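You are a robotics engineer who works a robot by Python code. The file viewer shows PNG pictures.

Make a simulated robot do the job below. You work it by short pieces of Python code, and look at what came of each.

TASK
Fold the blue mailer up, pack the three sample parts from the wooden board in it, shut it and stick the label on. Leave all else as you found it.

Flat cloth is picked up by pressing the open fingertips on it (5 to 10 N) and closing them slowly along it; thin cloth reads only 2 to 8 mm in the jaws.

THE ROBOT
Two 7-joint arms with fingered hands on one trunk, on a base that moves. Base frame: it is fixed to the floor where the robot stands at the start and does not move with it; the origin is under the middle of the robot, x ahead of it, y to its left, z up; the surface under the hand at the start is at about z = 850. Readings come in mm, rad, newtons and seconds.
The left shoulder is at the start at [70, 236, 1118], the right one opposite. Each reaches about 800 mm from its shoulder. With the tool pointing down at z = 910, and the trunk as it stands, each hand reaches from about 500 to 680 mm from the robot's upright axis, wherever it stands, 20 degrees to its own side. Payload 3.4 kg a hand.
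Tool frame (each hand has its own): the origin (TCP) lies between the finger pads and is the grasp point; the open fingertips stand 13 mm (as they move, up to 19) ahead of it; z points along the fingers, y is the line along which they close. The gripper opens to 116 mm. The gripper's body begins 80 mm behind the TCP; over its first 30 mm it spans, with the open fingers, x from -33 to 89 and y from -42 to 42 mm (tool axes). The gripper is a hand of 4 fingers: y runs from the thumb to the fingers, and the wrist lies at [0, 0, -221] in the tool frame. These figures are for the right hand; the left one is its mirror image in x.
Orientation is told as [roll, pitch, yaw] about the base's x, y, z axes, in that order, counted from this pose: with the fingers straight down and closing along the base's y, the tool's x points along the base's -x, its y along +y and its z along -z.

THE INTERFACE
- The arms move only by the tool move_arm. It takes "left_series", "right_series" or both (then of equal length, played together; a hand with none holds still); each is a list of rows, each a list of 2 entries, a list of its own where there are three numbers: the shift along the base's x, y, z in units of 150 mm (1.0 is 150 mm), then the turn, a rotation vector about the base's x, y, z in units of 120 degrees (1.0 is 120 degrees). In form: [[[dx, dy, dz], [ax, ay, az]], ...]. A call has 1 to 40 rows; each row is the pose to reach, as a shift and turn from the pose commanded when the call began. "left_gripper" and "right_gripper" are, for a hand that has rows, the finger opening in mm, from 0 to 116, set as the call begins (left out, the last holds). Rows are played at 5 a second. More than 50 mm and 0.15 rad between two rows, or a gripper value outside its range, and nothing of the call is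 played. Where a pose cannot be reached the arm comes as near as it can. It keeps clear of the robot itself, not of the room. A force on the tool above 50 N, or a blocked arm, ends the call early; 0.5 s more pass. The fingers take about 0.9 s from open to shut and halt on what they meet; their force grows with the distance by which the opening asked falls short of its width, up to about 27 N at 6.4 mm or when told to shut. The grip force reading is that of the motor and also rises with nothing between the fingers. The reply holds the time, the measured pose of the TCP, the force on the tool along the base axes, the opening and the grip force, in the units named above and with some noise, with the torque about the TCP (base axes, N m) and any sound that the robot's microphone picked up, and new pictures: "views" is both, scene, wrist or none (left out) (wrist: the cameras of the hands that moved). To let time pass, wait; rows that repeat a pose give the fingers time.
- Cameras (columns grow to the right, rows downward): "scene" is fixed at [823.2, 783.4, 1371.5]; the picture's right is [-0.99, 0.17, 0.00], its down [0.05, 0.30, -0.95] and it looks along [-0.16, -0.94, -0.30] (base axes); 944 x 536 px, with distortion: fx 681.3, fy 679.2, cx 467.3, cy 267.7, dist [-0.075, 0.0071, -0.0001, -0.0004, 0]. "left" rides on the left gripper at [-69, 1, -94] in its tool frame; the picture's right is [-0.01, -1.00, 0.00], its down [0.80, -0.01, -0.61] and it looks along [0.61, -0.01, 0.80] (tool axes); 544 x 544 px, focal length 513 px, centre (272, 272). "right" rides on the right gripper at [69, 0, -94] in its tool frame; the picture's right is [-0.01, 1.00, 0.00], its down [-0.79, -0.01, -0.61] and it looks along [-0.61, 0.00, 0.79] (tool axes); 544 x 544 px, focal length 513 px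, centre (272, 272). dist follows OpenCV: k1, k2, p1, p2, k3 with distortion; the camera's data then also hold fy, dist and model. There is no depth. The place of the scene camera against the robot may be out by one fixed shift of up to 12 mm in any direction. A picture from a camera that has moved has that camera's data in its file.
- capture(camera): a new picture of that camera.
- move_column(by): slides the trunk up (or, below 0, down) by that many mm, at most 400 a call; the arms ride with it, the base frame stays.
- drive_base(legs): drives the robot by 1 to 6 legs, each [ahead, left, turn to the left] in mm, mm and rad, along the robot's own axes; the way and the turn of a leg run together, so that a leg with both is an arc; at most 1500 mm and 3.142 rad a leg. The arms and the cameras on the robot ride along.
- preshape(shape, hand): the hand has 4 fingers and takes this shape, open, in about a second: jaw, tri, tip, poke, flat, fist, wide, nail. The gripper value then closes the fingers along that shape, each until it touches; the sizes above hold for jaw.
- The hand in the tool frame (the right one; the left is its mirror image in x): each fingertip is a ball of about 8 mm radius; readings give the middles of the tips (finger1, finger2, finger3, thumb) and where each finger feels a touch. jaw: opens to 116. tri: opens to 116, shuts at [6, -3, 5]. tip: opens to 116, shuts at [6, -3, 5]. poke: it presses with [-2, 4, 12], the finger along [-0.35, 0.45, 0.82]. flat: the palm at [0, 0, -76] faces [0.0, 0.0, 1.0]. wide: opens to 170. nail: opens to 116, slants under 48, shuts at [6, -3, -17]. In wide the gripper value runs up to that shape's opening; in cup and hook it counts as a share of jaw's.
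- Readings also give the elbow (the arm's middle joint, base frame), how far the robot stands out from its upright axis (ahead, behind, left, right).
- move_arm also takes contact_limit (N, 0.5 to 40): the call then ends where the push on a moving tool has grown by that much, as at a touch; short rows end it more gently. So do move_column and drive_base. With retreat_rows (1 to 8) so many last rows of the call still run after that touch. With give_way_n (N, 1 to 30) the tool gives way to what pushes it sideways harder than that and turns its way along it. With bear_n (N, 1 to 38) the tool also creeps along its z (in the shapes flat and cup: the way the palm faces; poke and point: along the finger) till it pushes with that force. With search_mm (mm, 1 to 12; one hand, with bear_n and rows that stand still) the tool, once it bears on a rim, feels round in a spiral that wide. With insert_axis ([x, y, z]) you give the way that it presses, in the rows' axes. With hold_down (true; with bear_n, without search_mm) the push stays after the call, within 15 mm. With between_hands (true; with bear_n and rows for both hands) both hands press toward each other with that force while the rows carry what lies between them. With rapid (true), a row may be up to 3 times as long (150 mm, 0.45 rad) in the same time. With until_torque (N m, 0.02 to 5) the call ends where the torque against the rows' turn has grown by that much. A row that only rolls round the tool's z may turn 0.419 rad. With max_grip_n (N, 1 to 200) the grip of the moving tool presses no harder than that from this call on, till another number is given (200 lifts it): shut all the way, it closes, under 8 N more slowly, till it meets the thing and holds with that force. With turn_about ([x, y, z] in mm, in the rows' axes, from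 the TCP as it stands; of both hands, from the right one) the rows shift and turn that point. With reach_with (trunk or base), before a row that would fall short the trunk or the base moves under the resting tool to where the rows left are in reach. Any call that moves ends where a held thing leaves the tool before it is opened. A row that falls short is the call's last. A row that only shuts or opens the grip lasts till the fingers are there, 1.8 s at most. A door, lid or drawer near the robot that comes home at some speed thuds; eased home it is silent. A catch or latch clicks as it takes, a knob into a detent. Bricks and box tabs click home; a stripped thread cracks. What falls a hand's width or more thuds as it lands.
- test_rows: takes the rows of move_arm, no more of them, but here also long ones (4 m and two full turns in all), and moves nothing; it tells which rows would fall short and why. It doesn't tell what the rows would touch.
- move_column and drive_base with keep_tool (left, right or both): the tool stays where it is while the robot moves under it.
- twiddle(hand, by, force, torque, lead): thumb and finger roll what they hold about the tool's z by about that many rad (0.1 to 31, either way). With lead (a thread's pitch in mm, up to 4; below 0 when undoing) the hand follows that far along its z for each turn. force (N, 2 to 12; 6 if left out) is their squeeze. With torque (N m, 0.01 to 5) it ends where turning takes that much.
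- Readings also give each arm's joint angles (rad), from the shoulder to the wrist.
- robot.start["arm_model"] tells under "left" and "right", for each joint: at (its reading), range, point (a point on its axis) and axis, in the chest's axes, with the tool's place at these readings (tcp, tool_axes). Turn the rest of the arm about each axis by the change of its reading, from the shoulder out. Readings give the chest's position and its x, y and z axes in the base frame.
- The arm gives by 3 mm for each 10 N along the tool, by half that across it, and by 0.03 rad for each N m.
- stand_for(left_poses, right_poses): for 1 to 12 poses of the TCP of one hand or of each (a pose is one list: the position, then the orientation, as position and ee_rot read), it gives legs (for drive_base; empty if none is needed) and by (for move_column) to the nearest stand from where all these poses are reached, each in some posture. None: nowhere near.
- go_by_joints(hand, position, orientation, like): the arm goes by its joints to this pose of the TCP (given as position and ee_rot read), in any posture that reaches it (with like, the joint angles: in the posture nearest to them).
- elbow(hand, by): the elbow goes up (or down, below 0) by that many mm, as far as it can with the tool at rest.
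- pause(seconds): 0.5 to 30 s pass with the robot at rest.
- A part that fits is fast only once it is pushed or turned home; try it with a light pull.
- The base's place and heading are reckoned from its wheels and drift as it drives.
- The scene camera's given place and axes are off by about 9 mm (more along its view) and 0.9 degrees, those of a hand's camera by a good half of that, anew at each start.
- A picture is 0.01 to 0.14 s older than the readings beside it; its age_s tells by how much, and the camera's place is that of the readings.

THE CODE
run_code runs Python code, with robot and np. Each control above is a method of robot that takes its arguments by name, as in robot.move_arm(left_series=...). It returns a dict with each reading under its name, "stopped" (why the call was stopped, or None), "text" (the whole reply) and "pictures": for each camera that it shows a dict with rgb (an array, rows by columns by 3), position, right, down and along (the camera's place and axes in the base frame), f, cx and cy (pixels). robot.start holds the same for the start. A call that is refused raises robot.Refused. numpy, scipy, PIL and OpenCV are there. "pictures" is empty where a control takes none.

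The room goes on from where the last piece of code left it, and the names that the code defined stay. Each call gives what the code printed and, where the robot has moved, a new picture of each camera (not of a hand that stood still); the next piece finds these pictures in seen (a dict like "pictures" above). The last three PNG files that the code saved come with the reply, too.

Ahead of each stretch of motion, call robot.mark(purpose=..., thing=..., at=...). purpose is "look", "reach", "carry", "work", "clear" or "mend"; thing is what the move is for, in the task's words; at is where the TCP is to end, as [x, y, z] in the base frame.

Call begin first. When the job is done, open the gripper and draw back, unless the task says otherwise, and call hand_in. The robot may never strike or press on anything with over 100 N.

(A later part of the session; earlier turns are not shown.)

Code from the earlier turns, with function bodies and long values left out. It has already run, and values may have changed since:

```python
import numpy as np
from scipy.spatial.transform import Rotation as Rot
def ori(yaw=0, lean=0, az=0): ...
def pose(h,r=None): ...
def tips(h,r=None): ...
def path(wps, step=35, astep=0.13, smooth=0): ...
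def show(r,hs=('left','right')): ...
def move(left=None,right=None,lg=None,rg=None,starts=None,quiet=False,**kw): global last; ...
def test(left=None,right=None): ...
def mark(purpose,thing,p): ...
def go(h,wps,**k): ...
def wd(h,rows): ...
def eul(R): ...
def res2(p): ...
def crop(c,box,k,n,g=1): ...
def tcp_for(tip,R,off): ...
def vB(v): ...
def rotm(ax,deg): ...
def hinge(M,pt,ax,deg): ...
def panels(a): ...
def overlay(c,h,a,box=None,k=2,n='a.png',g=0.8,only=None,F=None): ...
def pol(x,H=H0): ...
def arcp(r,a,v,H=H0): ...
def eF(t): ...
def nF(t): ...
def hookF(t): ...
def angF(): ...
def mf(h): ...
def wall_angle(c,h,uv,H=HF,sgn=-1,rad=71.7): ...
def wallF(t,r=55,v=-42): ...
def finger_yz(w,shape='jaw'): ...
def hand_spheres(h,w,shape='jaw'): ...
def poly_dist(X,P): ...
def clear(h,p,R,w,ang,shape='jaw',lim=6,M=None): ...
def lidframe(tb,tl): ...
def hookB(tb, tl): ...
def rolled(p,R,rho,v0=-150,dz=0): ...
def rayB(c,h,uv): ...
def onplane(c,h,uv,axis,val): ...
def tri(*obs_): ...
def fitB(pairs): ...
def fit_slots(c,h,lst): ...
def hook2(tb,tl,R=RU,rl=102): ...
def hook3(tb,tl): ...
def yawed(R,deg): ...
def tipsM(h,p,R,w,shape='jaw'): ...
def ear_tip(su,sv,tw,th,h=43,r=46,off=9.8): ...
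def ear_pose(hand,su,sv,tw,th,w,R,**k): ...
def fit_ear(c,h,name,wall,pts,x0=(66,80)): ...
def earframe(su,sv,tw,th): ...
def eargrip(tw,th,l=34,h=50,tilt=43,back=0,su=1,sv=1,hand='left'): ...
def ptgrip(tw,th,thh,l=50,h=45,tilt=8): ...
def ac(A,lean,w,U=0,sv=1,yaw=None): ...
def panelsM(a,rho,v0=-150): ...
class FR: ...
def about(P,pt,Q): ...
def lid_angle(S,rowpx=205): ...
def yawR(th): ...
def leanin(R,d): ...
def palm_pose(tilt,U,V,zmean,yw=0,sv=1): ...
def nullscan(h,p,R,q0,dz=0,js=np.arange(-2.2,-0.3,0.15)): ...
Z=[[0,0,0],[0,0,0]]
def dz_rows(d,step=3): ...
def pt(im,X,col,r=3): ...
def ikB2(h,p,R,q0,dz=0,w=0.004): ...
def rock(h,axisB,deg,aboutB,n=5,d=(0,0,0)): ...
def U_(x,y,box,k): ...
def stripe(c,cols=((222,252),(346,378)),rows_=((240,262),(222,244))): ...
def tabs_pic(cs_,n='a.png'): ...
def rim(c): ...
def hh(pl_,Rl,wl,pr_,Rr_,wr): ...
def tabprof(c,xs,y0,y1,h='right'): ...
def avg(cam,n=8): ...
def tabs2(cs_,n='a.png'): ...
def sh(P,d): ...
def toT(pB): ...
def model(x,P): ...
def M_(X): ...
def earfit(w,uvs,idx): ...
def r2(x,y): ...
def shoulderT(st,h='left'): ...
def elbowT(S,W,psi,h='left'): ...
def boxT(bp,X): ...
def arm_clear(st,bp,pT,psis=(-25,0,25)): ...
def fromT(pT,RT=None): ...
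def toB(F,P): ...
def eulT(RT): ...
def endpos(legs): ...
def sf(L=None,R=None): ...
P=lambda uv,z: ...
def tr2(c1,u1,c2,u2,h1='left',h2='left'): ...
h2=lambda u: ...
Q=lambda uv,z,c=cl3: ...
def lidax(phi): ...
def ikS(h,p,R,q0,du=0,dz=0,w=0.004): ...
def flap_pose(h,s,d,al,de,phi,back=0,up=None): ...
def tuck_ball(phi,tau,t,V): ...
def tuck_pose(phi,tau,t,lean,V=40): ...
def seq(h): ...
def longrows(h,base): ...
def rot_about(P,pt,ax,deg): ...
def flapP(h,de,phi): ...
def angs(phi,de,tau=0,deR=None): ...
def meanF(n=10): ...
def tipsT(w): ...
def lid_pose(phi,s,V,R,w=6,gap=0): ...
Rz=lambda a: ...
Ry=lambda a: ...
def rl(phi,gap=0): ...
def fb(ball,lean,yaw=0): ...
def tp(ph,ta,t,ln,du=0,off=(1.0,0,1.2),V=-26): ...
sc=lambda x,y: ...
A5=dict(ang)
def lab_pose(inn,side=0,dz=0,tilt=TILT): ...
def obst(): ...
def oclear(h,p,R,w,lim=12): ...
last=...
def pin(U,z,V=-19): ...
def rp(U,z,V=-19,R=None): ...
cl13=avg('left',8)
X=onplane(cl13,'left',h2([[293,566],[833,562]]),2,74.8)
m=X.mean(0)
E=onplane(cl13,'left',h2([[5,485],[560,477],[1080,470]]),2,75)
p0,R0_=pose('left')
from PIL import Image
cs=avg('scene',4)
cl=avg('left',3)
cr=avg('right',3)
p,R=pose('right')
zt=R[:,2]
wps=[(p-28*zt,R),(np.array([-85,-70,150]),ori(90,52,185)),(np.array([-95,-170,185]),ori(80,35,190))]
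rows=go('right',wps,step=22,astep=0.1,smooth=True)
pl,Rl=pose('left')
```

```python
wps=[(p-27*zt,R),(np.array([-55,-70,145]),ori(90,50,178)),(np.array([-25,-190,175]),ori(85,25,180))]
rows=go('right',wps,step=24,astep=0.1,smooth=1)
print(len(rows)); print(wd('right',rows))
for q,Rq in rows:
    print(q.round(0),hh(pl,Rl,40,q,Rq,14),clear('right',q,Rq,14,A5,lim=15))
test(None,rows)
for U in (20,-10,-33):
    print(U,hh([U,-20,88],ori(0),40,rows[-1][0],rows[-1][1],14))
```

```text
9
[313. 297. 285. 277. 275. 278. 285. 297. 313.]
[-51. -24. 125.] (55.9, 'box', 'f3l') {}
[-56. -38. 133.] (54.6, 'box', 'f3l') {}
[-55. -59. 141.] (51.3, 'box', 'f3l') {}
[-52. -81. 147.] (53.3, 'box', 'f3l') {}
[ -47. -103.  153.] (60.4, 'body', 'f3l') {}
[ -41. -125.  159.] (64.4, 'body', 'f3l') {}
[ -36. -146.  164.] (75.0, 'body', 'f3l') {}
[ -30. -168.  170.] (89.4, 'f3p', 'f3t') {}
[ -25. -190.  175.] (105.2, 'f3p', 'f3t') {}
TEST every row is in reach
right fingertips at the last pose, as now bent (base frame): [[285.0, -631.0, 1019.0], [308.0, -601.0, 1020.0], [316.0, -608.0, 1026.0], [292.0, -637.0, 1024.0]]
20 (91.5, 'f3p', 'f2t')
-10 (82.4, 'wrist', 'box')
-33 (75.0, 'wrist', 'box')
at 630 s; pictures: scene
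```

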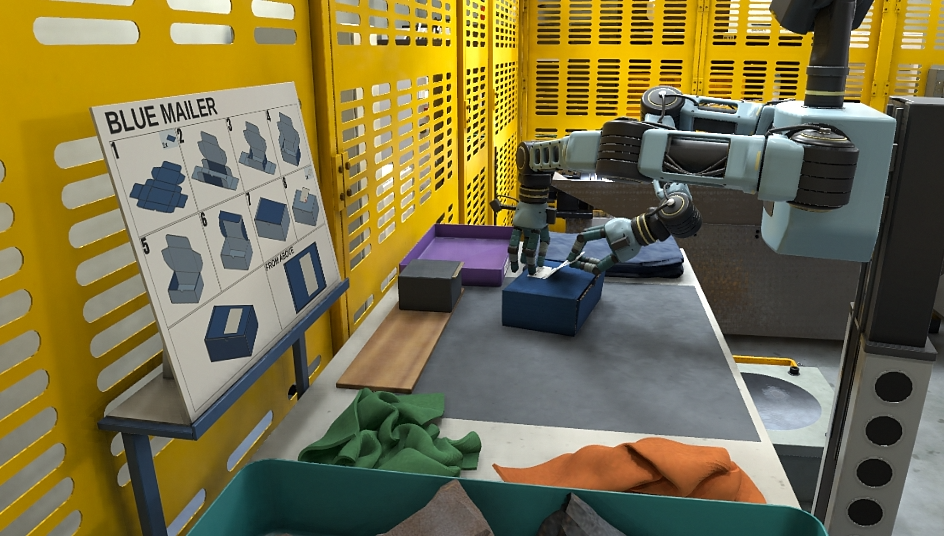

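```python
mark('clear','label',[-25,-190,175])
last=robot.move_arm(right_series=[Z]*3,right_gripper=14); show(last)
p,R=pose('right'); zt=R[:,2]
r1=[(p-12*zt,R),(p-28*zt,R)]
r2=path([(p-28*zt,R),(np.array([-57,-70,146]),ori(90,50,178)),(np.array([-25,-190,175]),ori(85,25,180))],step=26,astep=0.11,smooth=1)
rows=r1+r2
print(wd('right',rows))
move(None,rows)
show(last,['left'])
cl=avg('left',3); crop(cl,(0,0,544,544),1.6,'l.png')
cs=avg('scene',5); crop(cs,(480,220,640,345),6,'s.png')
```

```text
t 632.1 stopped None
  left [ 67.1 -19.8  89.5] z [ 0.06 -0.   -1.  ] y [-0.  1. -0.] F [ 0.6 -1.5 11.8] w 40.1 g 0.1 q [ 1.62 -0.06 -1.86  0.85 -1.38  1.34 -0.7 ]
  right [-35.1 -19.2 114.3] z [ 0.88  0.   -0.48] y [-0.48  0.01 -0.88] F [0.  0.1 0.3] w 14.5 g 0.1 q [ 1.74  0.17 -2.16  2.14  0.46 -1.62 -0.88]
  | left_mean force: [0.68, -0.89, 12.45]
  | left_touch: [-, [23.1, 29.6, 13.1], [23.2, -30.2, 14.0], -]
  | right_mean force: [0.24, 0.09, -0.32]
  | right_touch: [[20.1, 10.3, 2.8], -, -, -]
  | right joints allow a turn about the tool's z of: [5.411, -2.094]
  | stops so far: 2, the hardest at 54 N
[320. 309. 291. 280. 274. 275. 282. 295. 313.]
t 635.3 stopped None
  right [ -25.  -190.9  176.1] z [ 0.43  0.   -0.9 ] y [-0.9   0.09 -0.43] F [-2.1  0.   0.1] w 14.4 g 0.2 q [ 2.05  0.99 -2.02  2.21  1.33 -1.24 -1.77]
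  | left_touch: [-, [23.3, 31.5, 13.7], [23.2, -30.4, 14.2], -]
  | right joints allow a turn about the tool's z of: [4.712, -1.222]
  | stops so far: 2, the hardest at 54 N
t 635.3 stopped None
  left [ 67.2 -20.3  89.4] z [ 0.06 -0.   -1.  ] y [-0.  1. -0.] F [-0.9 -0.8 13.1] w 40.2 g 0.1 q [ 1.62 -0.06 -1.86  0.85 -1.38  1.34 -0.71]
  | left_touch: [-, [23.3, 31.5, 13.7], [23.2, -30.4, 14.2], -]
  | right joints allow a turn about the tool's z of: [4.712, -1.222]
  | stops so far: 2, the hardest at 54 N
at 635 s; pictures: scene, right, l.png, s.png
```

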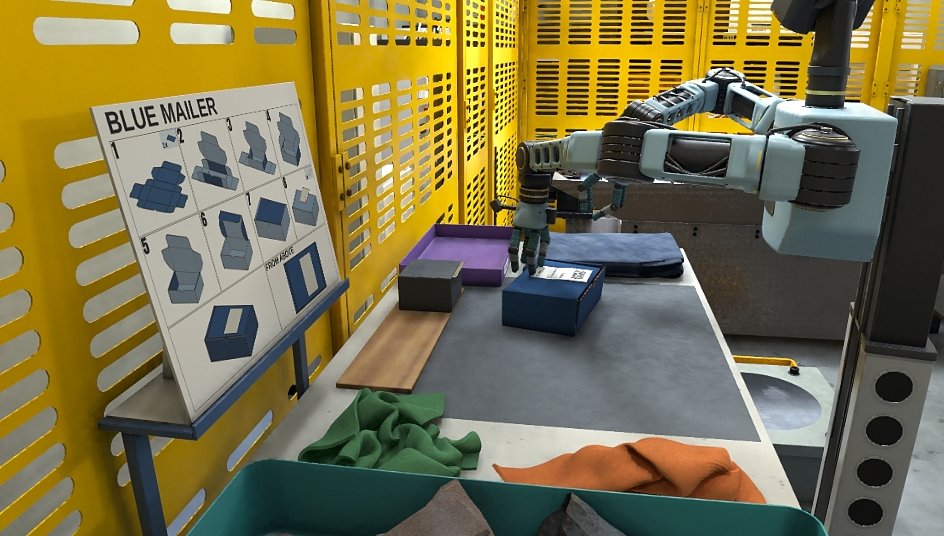

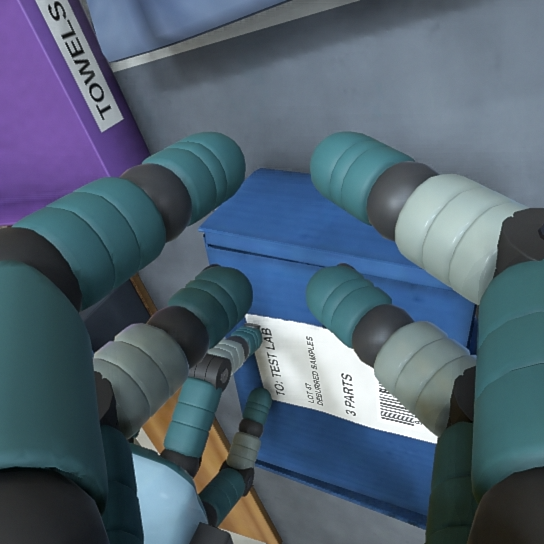

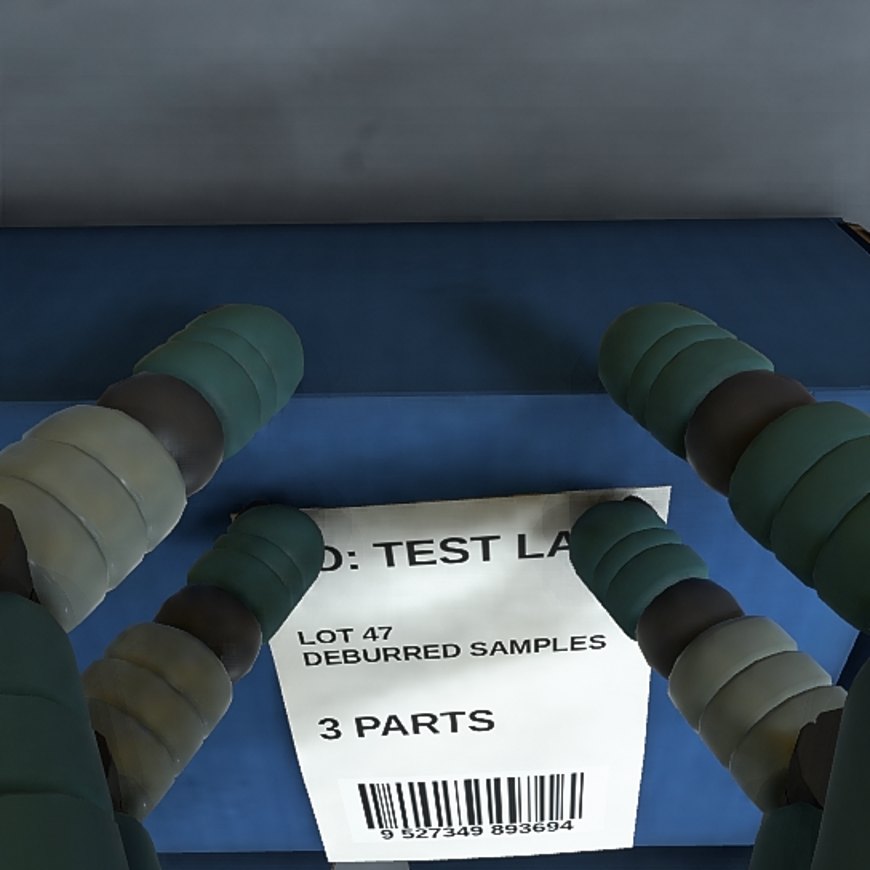

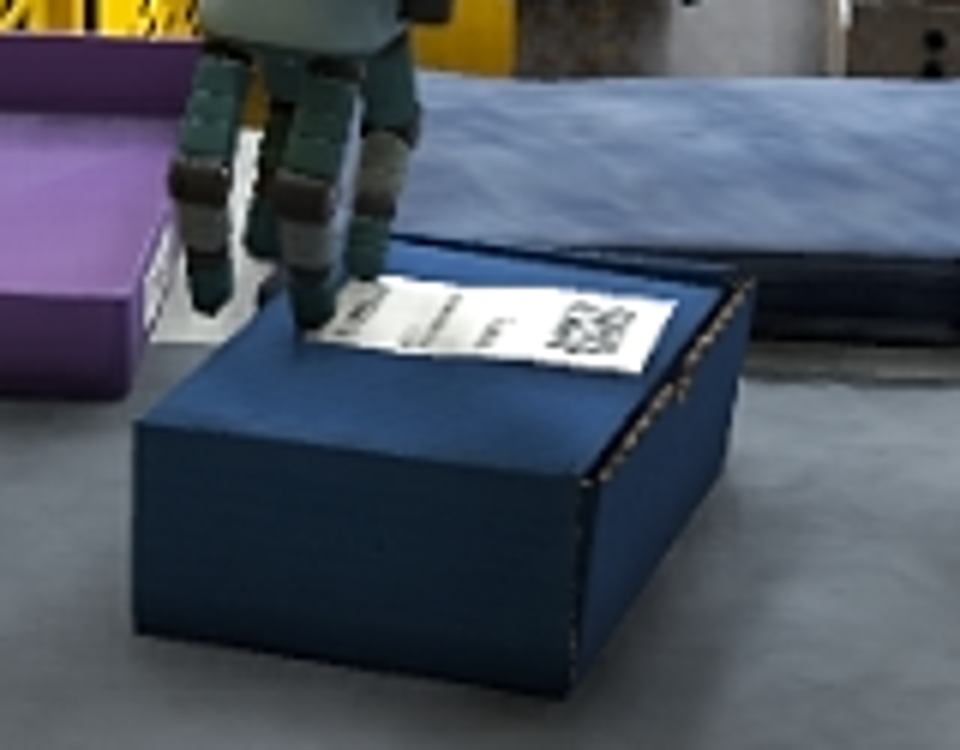

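```python
uv=(np.array([[231,514],[671,486],[328,860],[632,847]])+0.5)/1.6-0.5
for z in (74,76,78):
    P=onplane(cl,'left',uv,2,z); print(z,P.round(1).tolist())
    print('  far edge ang',np.degrees(np.arctan2(*(P[1]-P[0])[:2])).round(1),'near',np.degrees(np.arctan2(*(P[3]-P[2])[:2])).round(1),'sides',[np.degrees(np.arctan2((a-b)[1],(a-b)[0])).round(1) for a,b in ((P[0],P[2]),(P[1],P[3]))])
# lid rear edge
uv=(np.array([[0,402],[590,394]])+0.5)/1.6-0.5
print(onplane(cl,'left',uv,2,75).round(1))
cr=avg('right',3); crop(cr,(180,230,500,530),3,'r.png')
crop(cl,(120,280,460,544),3,'l.png')
```

```text
74 [[47.6, 17.7, 74.0], [52.7, -59.3, 74.0], [-66.2, 9.3, 74.0], [-62.4, -67.7, 74.0]]
  far edge ang 176.2 near 177.2 sides [np.float64(4.2), np.float64(4.2)]
76 [[49.2, 17.1, 76.0], [54.3, -58.5, 76.0], [-62.6, 8.8, 76.0], [-58.8, -66.8, 76.0]]
  far edge ang 176.2 near 177.2 sides [np.float64(4.2), np.float64(4.2)]
78 [[50.9, 16.4, 78.0], [55.8, -57.8, 78.0], [-58.9, 8.4, 78.0], [-55.2, -65.9, 78.0]]
  far edge ang 176.2 near 177.2 sides [np.float64(4.2), np.float64(4.2)]
[[ 71.8  50.5  75. ]
 [ 72.2 -43.   75. ]]
at 635 s; pictures: r.png, l.png
```

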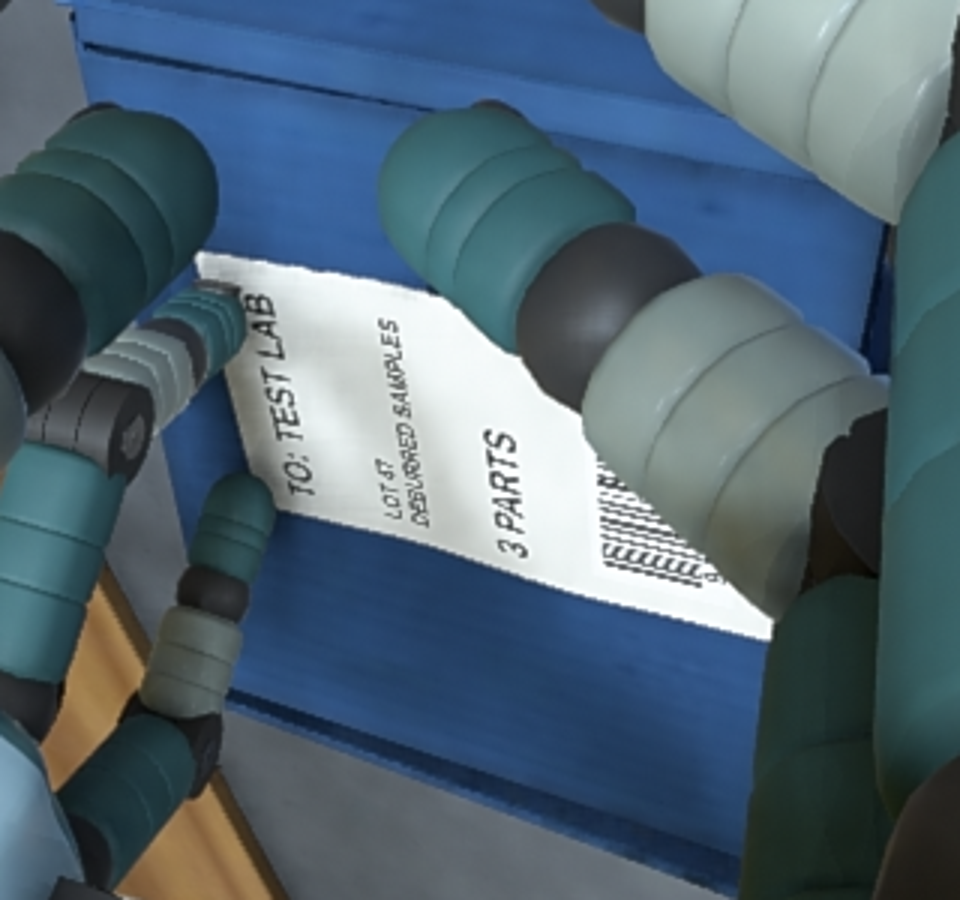

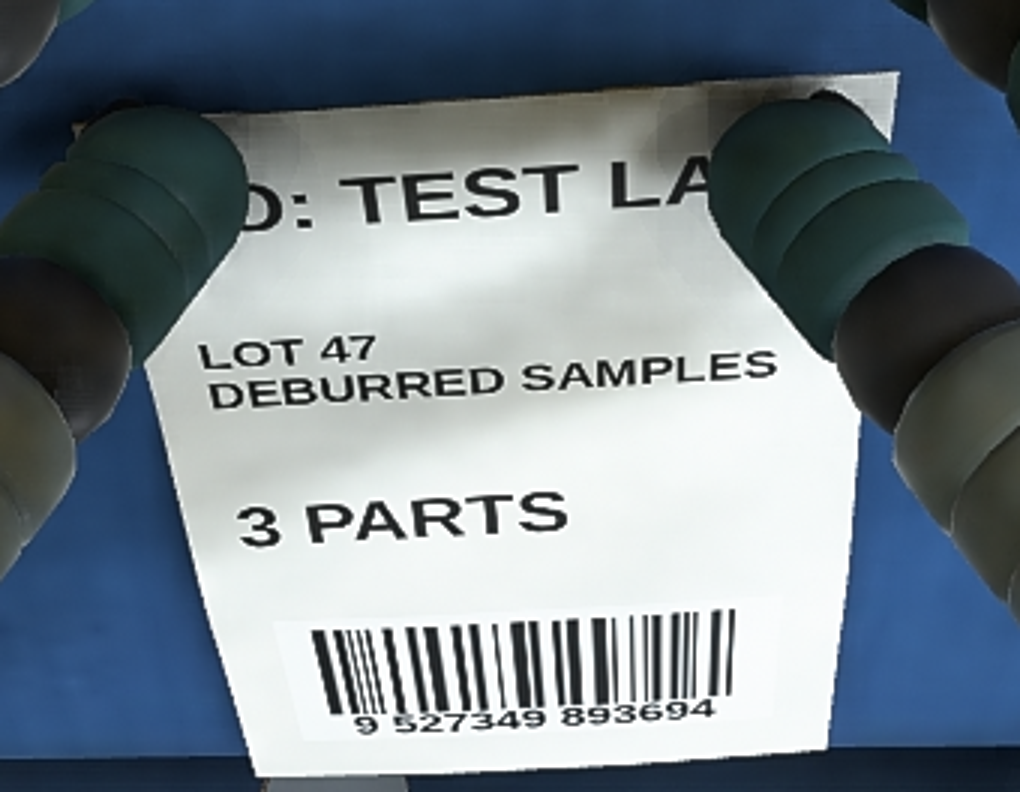

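```python
cs=avg('scene',12); crop(cs,(520,255,610,295),12,'s.png',g=0.8)
cl=avg('left',6); cr=avg('right',6)
crop(cr,(230,300,450,460),5,'r.png',g=1.3)
crop(cl,(130,290,430,544),4,'l.png',g=1.2)
```

```text
at 635 s; pictures: s.png, r.png, l.png
```

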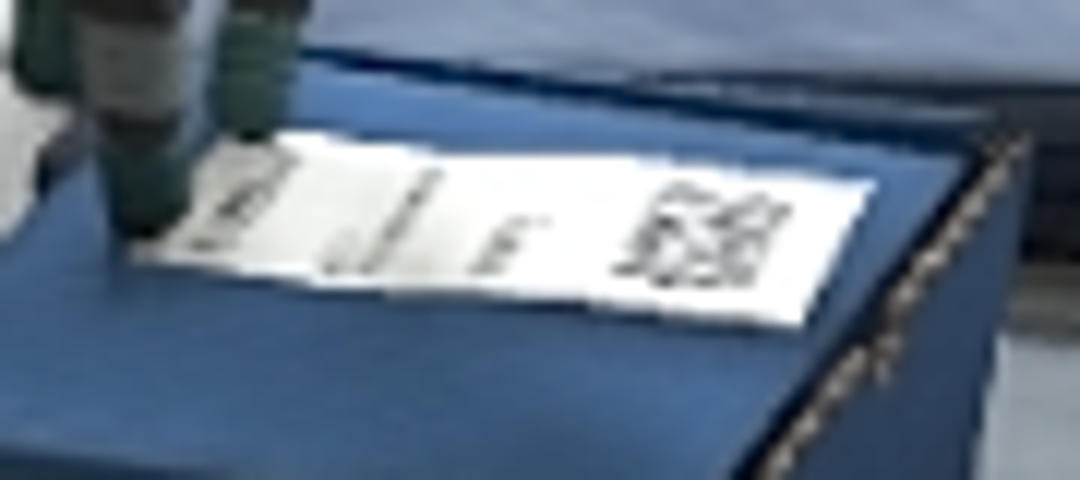

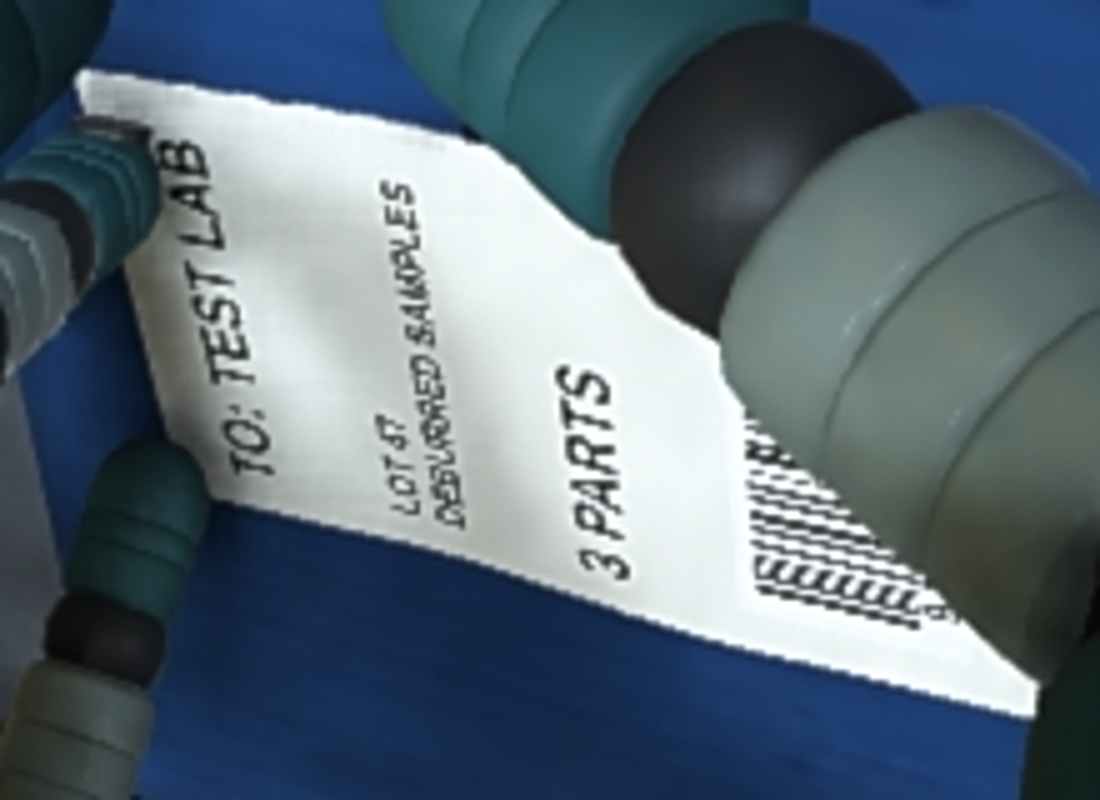

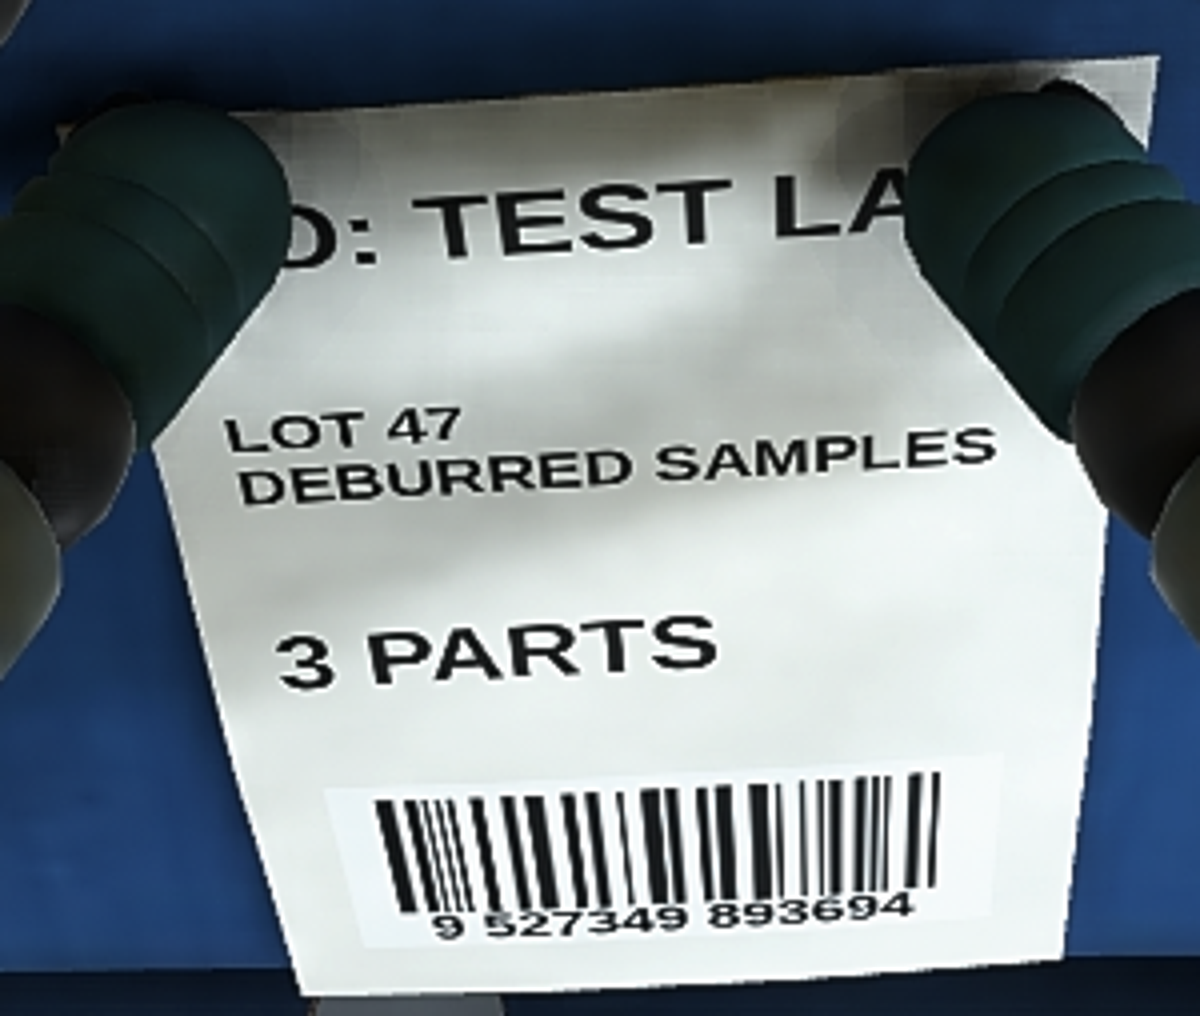

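```python
def cv_(uv,k,o): return (np.array(uv,float)+0.5)/k-0.5+np.array(o)
Lc=lambda uv:(cl,'left',cv_(uv,4,(130,290))); Rc=lambda uv:(cr,'right',cv_(uv,5,(230,300))); Sc=lambda uv:(cs,'scene',cv_(uv,12,(520,255)))
print('near-left',tri(Lc((300,995)),Sc((800,326))))
print('near-right',tri(Lc((1063,958)),Sc((876,185))))
print('far-right',tri(Lc((1160,55)),Rc((76,70))))
print('far-left',tri(Lc((56,125)),Sc((120,256))))
print('S of PARTS',tri(Lc((698,640)),Rc((582,384))))
print('3',tri(Lc((305,662)),Rc((605,560))))
print('S end SAMPLES',tri(Lc((975,447)),Rc((398,192))))
print('D',tri(Lc((262,488)),Rc((450,515))))
print('barcode far-left',tri(Lc((376,801)),Rc((757,592))))
print('barcode near-left',tri(Lc((400,912)),Rc((918,628))))
# lid front edge as seen by left camera
for uv in ((20,970),(1150,957)): print('lid front',onplane(cl,'left',cv_(uv,4,(130,290))[None],2,72).round(1))
for uv in ((745,470),(968,155)): print('lid front (scene)',onplane(cs,'scene',cv_(uv,12,(520,255))[None],2,72).round(1))
```

```text
near-left (array([-65. ,   9.4,  74.5]), [0.6, 2.2])
near-right (array([-58.9, -66.8,  75.4]), [0.6, 2.3])
far-right (array([ 55.9, -58.5,  77.3]), [0.7, 0.7])
far-left (array([49.1, 17.9, 74.6]), [0.9, 3.5])
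S of PARTS (array([ -5.9, -29. ,  77.5]), [0.1, 0.1])
3 (array([-8.4,  4. , 76.9]), [0.5, 0.5])
S end SAMPLES (array([ 16.2, -50.5,  75.9]), [0.7, 0.7])
D (array([12.4,  5.9, 76. ]), [0.5, 0.5])
barcode far-left (array([-27.5,  -0.8,  77.9]), [0.2, 0.2])
barcode near-left (array([-46.2,  -2.1,  77.2]), [0.4, 0.4])
lid front [[-65.1  38.   72. ]]
lid front [[-66.1 -77.8  72. ]]
lid front (scene) [[-72.5  79.1  72. ]]
lid front (scene) [[-68.  -93.2  72. ]]
at 635 s; pictures: none, as the robot has not moved
```

```python
F0=np.array([52.3,-20.4]); dL=np.array([-61.8,-28.7])-F0; dL/=np.linalg.norm(dL)
def lab(U): s=(U-F0[0])/dL[0]; return F0+s*dL
RQ=ori(4,1.5,180)
pl,Rl=pose('left')
def hop(p0,R0,U,zt,zd):
    a=lab(U); 
    w=[(p0,R0),(np.array([p0[0]-3,p0[1],zt-3]),R0),(np.array([a[0]+3,a[1],zt]),RQ)]
    r=path(w,step=24,astep=0.1)
    return r
a=lab(4)
rows=[(pl+[-1,0,9],Rl)]+path([(pl+[-1,0,9],Rl),(np.array([50,-21,105]),Rl),(np.array([a[0]+12,a[1],105]),RQ),(np.array([a[0],a[1],100]),RQ)],step=20,astep=0.1)
rows+=[(np.array([a[0],a[1],z]),RQ) for z in (95,91,88,87,87,87)]
for q,Rq in rows: print(q.round(1))
a2=lab(-35)
test(rows+[(np.array([a2[0],a2[1],87]),RQ)],None)
```

```text
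[ 66.2 -20.3  98.4]
[ 51.3 -20.9 104.5]
[ 35.3 -22.3 105. ]
[ 19.2 -23.6 105. ]
[  4.  -23.9 100. ]
[  4.  -23.9  95. ]
[  4.  -23.9  91. ]
[  4.  -23.9  88. ]
[  4.  -23.9  87. ]
[  4.  -23.9  87. ]
[  4.  -23.9  87. ]
TEST every row is in reach
left fingertips at the last pose, as now bent (base frame): [[415.0, -462.0, 928.0], [382.0, -443.0, 927.0], [354.0, -492.0, 927.0], [387.0, -511.0, 929.0]]
at 635 s; pictures: scene
```

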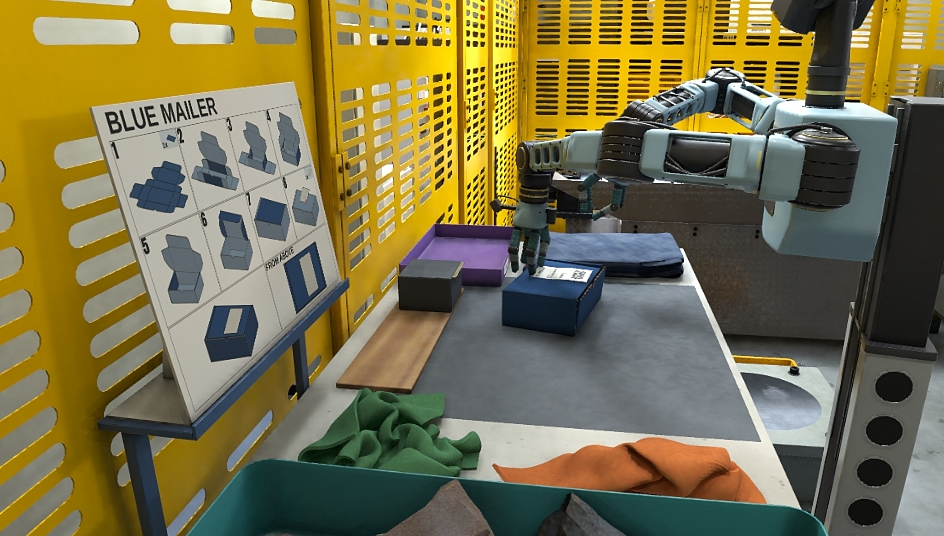

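```python
a=lab(4)
mark('reach','label',[a[0],a[1],99])
rows=[(pl+[0,0,8],Rl),(pl+[-3,0,15],Rl)]+path([(pl+[-3,0,15],Rl),(np.array([45,-21.5,107]),Rl),(np.array([a[0]+14,a[1],107]),RQ),(np.array([a[0],a[1],104]),RQ)],step=22,astep=0.1)
move(rows,None)
cl=avg('left',4); crop(cl,(0,0,544,544),1.8,'l.png')
cs=avg('scene',10); crop(cs,(520,255,610,295),12,'s.png',g=0.8)
cr=avg('right',4); crop(cr,(230,300,450,460),5,'r.png',g=1.3)
```

```text
t 636.9 stopped None
  left [  4.9 -22.4 100.7] z [ 0.04  0.   -1.  ] y [-0.06  1.    0.  ] F [-0.  -0.5  0.8] w 39.8 g 0.1 q [ 1.7   0.09 -1.86  1.27 -1.4   1.33 -0.39]
  | left joints allow a turn about the tool's z of: [2.618, -3.491]
  | stops so far: 2, the hardest at 54 N
at 637 s; pictures: scene, left, l.png, s.png, r.png
```

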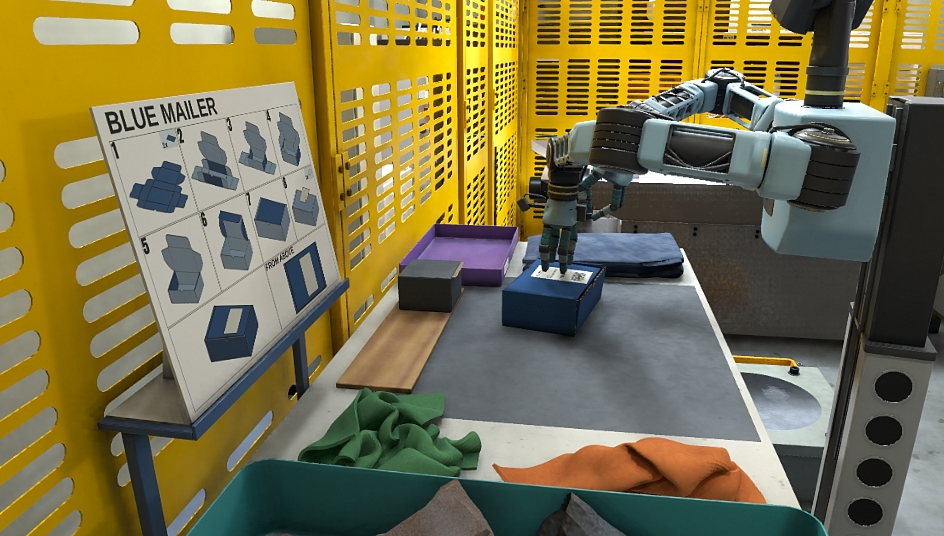

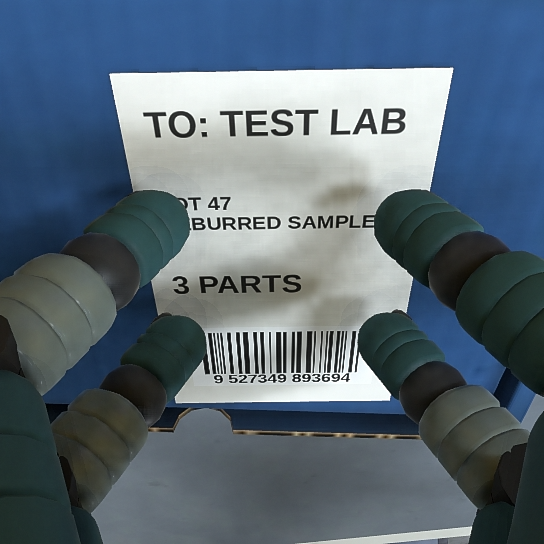

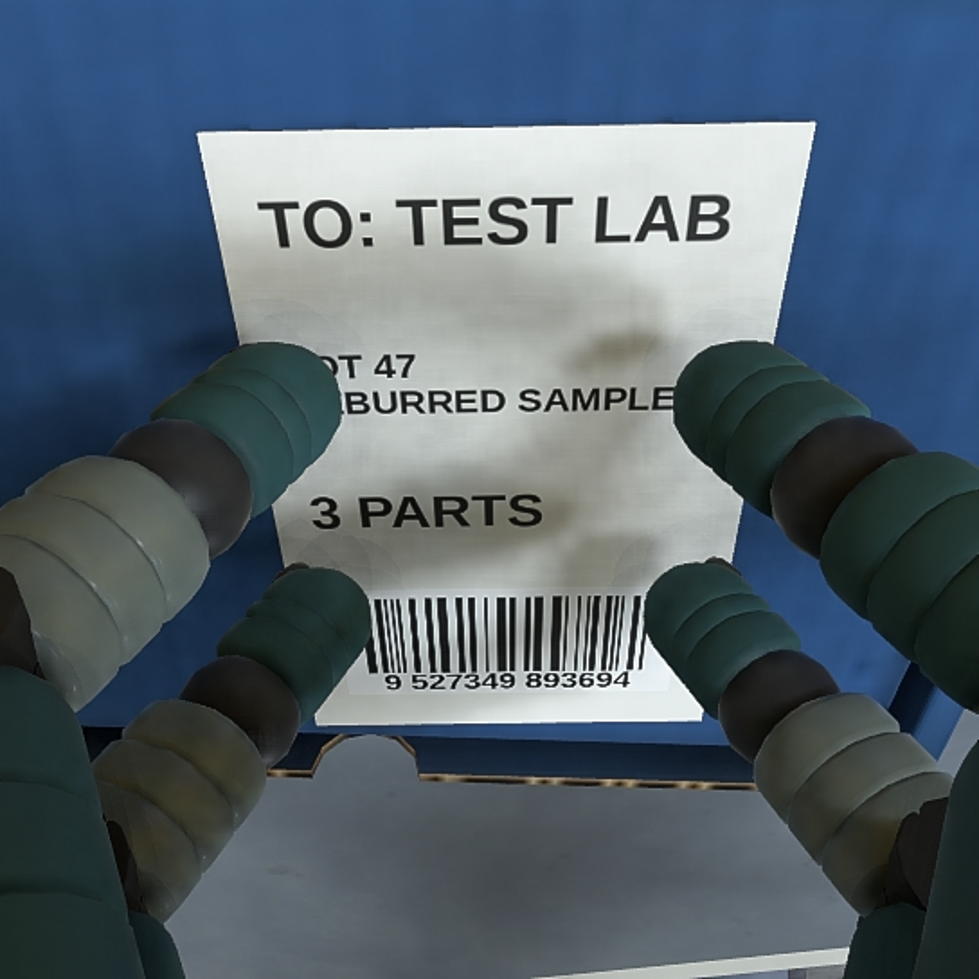

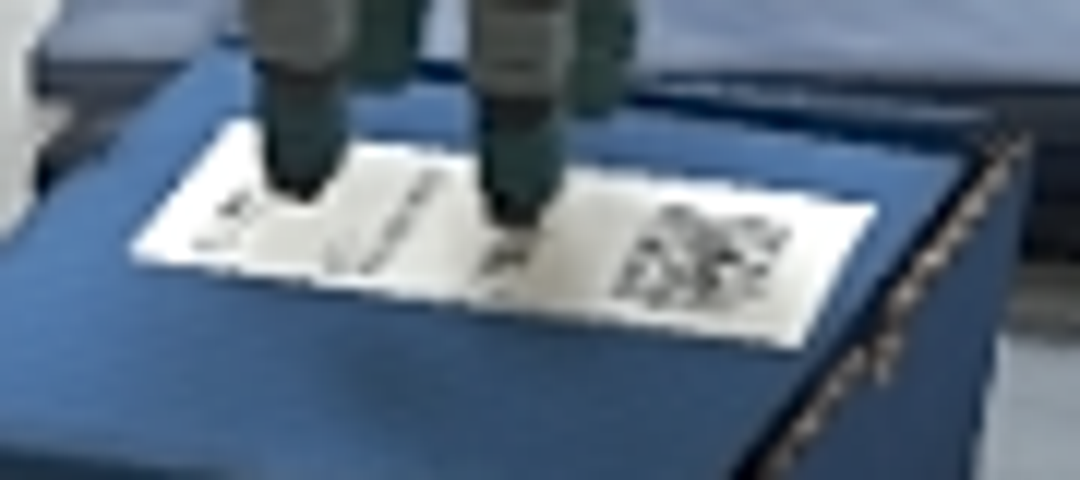

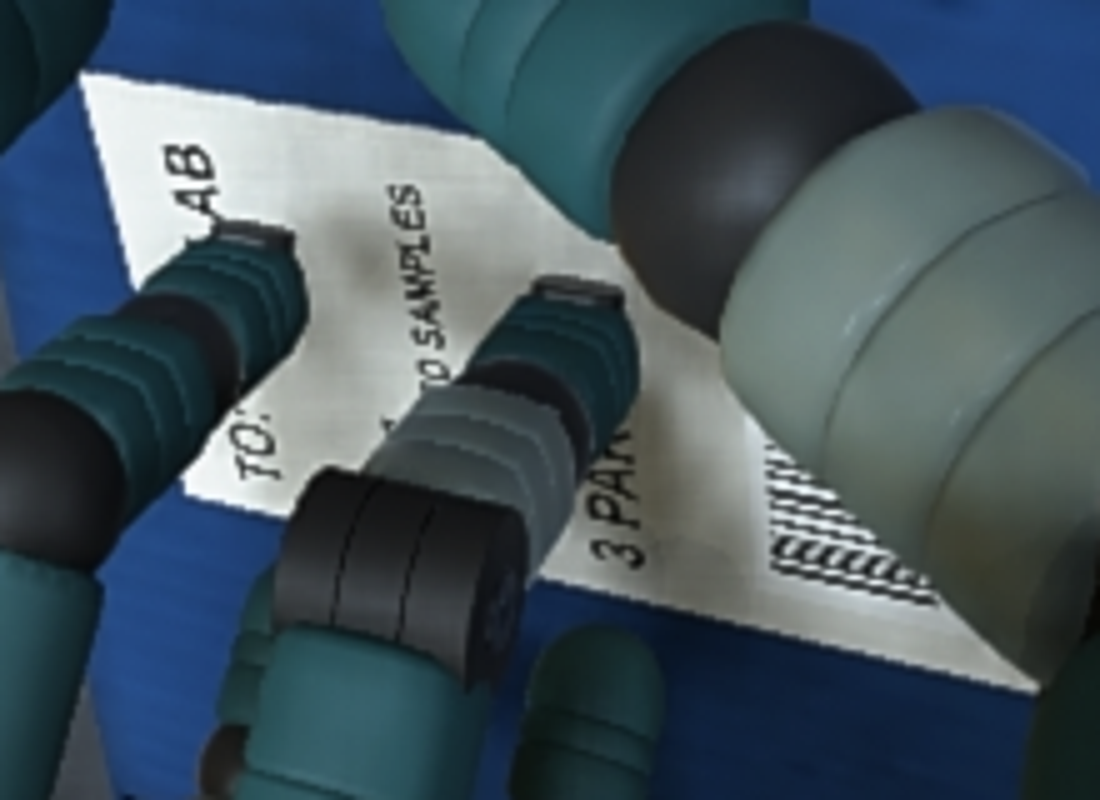

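```python
def lidz(U): return 73.9+0.021*U
def onlid(c,h,uv,dz=0):
    uv=np.atleast_2d(uv); out=[]
    for u in uv:
        z=74.
        for i in range(5): P=onplane(c,h,u[None],2,z)[0]; z=lidz(P[0])+dz
        out.append(P)
    return np.array(out)
def labpose(P):
    c=P.mean(0); d=(P[0]+P[1]-P[2]-P[3])/2
    return c[:2].round(1),round(float(np.degrees(np.arctan2(d[1],d[0]))),1),round(float(np.linalg.norm(d)),1),round(float(np.linalg.norm(P[0]-P[1])),1),round(float(np.linalg.norm(P[2]-P[3])),1)
P=onlid(cl,'left',cv_([[197,131],[816,122],[316,724],[701,720]],1.8,(0,0))); print(P.round(1),labpose(P))
print('lid front',onlid(cl,'left',cv_([[85,727],[300,733],[450,738],[720,744]],1.8,(0,0)),-0.5).round(1))
print('front wall top',onplane(cl,'left',cv_([[290,773],[450,778],[740,787]],1.8,(0,0)),2,73).round(1))
Lc=lambda uv:(cl,'left',cv_(uv,1.8,(0,0))); Rc=lambda uv:(cr,'right',cv_(uv,5,(230,300))); Sc=lambda uv:(cs,'scene',cv_(uv,12,(520,255)))
print(tri(Lc((816,122)),Rc((79,71))),tri(Lc((197,131)),Rc((186,495))),tri(Lc((326,512)),Rc((618,552))))
print(tri(Lc((316,724)),Sc((800,347))),tri(Lc((701,720)),Sc((878,208))))
print(tips('left').round(1))
```

```text
[[ 47.7  17.4  74.9]
 [ 53.2 -59.   75. ]
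 [-64.3   8.5  72.6]
 [-59.2 -66.8  72.7]] (array([ -5.7, -25. ]), 4.3, 112.5, 76.6, 75.5)
lid front [[-68.1  54.   72. ]
 [-67.8  11.9  72. ]
 [-67.8 -17.9  72. ]
 [-67.  -72.4  72. ]]
front wall top [[-79.   14.4  73. ]
 [-79.1 -18.3  73. ]
 [-79.1 -78.9  73. ]]
(array([ 55.3, -58.3,  79. ]), [1.4, 1.4]) (array([49.8, 15.3, 80.6]), [0.8, 0.8]) (array([-8.5,  3.4, 77. ]), [0.3, 0.3])
(array([-65.6,   9. ,  70.7]), [0.6, 2.5]) (array([-59.9, -67. ,  71.2]), [0.7, 2.6])
[[ 22.7   7.3  95.6]
 [-15.3   4.   95.1]
 [-12.1 -51.9  95. ]
 [ 25.6 -49.6  97.5]]
at 637 s; pictures: none, as the robot has not moved
```

```python
pl,Rl=pose('left')
RQ=ori(4,0.6,180)
print((Rot.from_matrix(RQ@Rl.T).as_rotvec()*57.3).round(1))
mark('reach','label',[2,-24.4,87.5])
rows=[(np.array([3,-23.5,97]),RQ),(np.array([2,-24.4,93.5]),RQ),(np.array([2,-24.4,91]),RQ)]+[(np.array([2,-24.4,z]),RQ) for z in np.arange(90,84,-0.7)]
move(rows,None,lg=30,contact_limit=1.8)
print(tips('left').round(1))
cl=avg('left',4); crop(cl,(0,0,544,544),1.8,'l.png')
```

```text
[-0.2  1.6  0.3]
t 639.0 stopped stopped in row 8 (left hand): the force on the tool changed by as much as was asked; the commanded pose now lies on the row's line, as far along as the tool got
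  left [  1.8 -24.9  88.1] z [ 0.01 -0.   -1.  ] y [-0.07  1.   -0.  ] F [-0.  -0.1 -0.1] w 31.1 g 0.1 q [ 1.67  0.08 -1.86  1.23 -1.39  1.33 -0.4 ]
  | left joints allow a turn about the tool's z of: [2.443, -3.491]
  | stops so far: 2, the hardest at 54 N
  | stopped in row 8 (left hand): the force on the tool changed by as much as was asked; the commanded pose now lies on the row's line, as far along as the tool got
[[ 18.8  -1.   83.3]
 [-20.   -2.6  83.7]
 [-16.3 -49.9  82.8]
 [ 22.4 -46.4  83.8]]
at 639 s; pictures: scene, left, l.png
```

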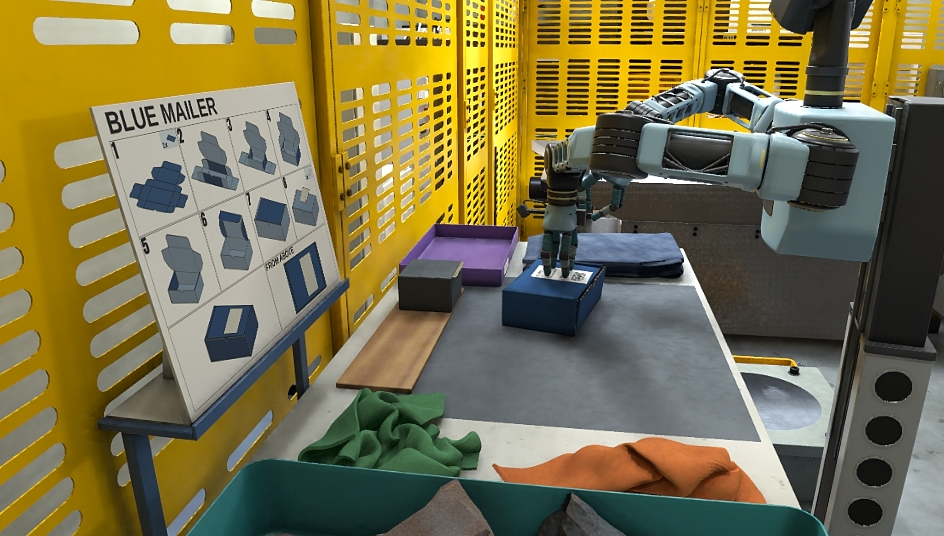

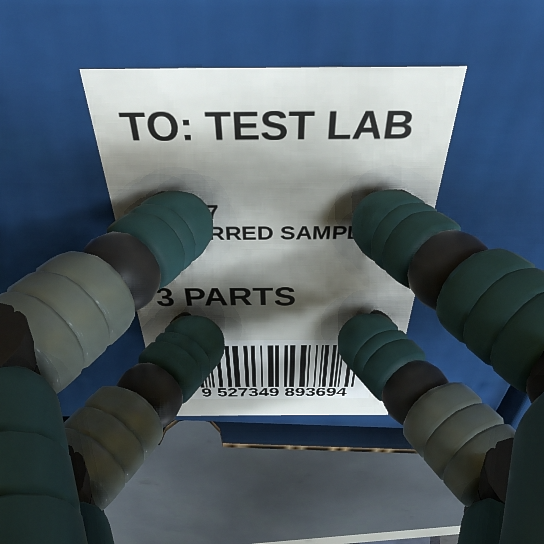

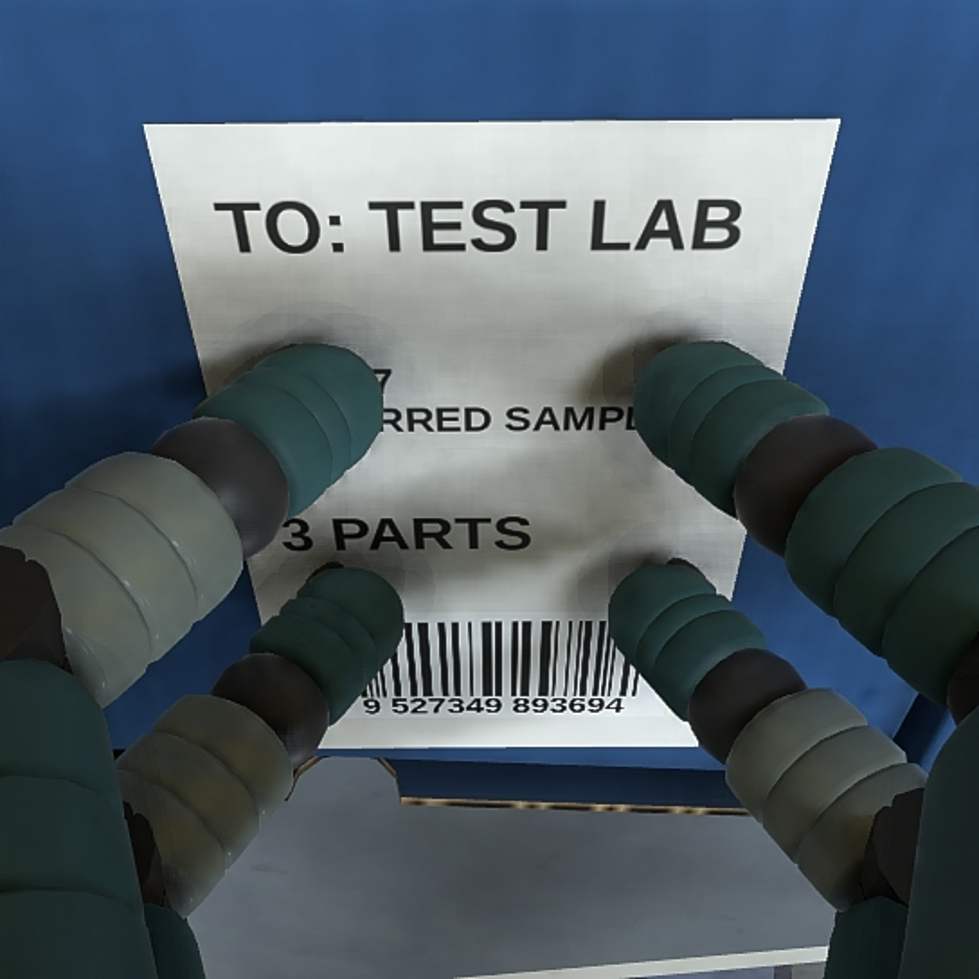

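```python
pl,Rl=pose('left')
tgt=np.array([9.8,-20,pl[2]+0.1]); Rt=Rot.from_euler('z',-4.3,degrees=True).as_matrix()@Rl
mark('mend','label',tgt)
rows=[(pl,Rl)]*2+path([(pl,Rl),(tgt,Rt)],step=2.4,astep=0.03)
print(len(rows))
move(rows,None,bear_n=2.5)
cl=avg('left',4); crop(cl,(0,0,544,544),1.8,'l.png')
cs=avg('scene',10); crop(cs,(480,220,640,345),6,'s.png')
```

```text
6
t 640.7 stopped None
  left [  9.3 -20.7  87.9] z [ 0.01 -0.01 -1.  ] y [ 0.01  1.   -0.01] F [-1.9 -2.   4.6] w 28.1 g 0.1 q [ 1.66  0.08 -1.86  1.21 -1.39  1.33 -0.51]
  | left_touch: [-, -, -, [-22.4, -24.9, 13.6]]
  | left joints allow a turn about the tool's z of: [2.443, -3.84]
  | stops so far: 2, the hardest at 54 N
at 641 s; pictures: scene, left, l.png, s.png
```

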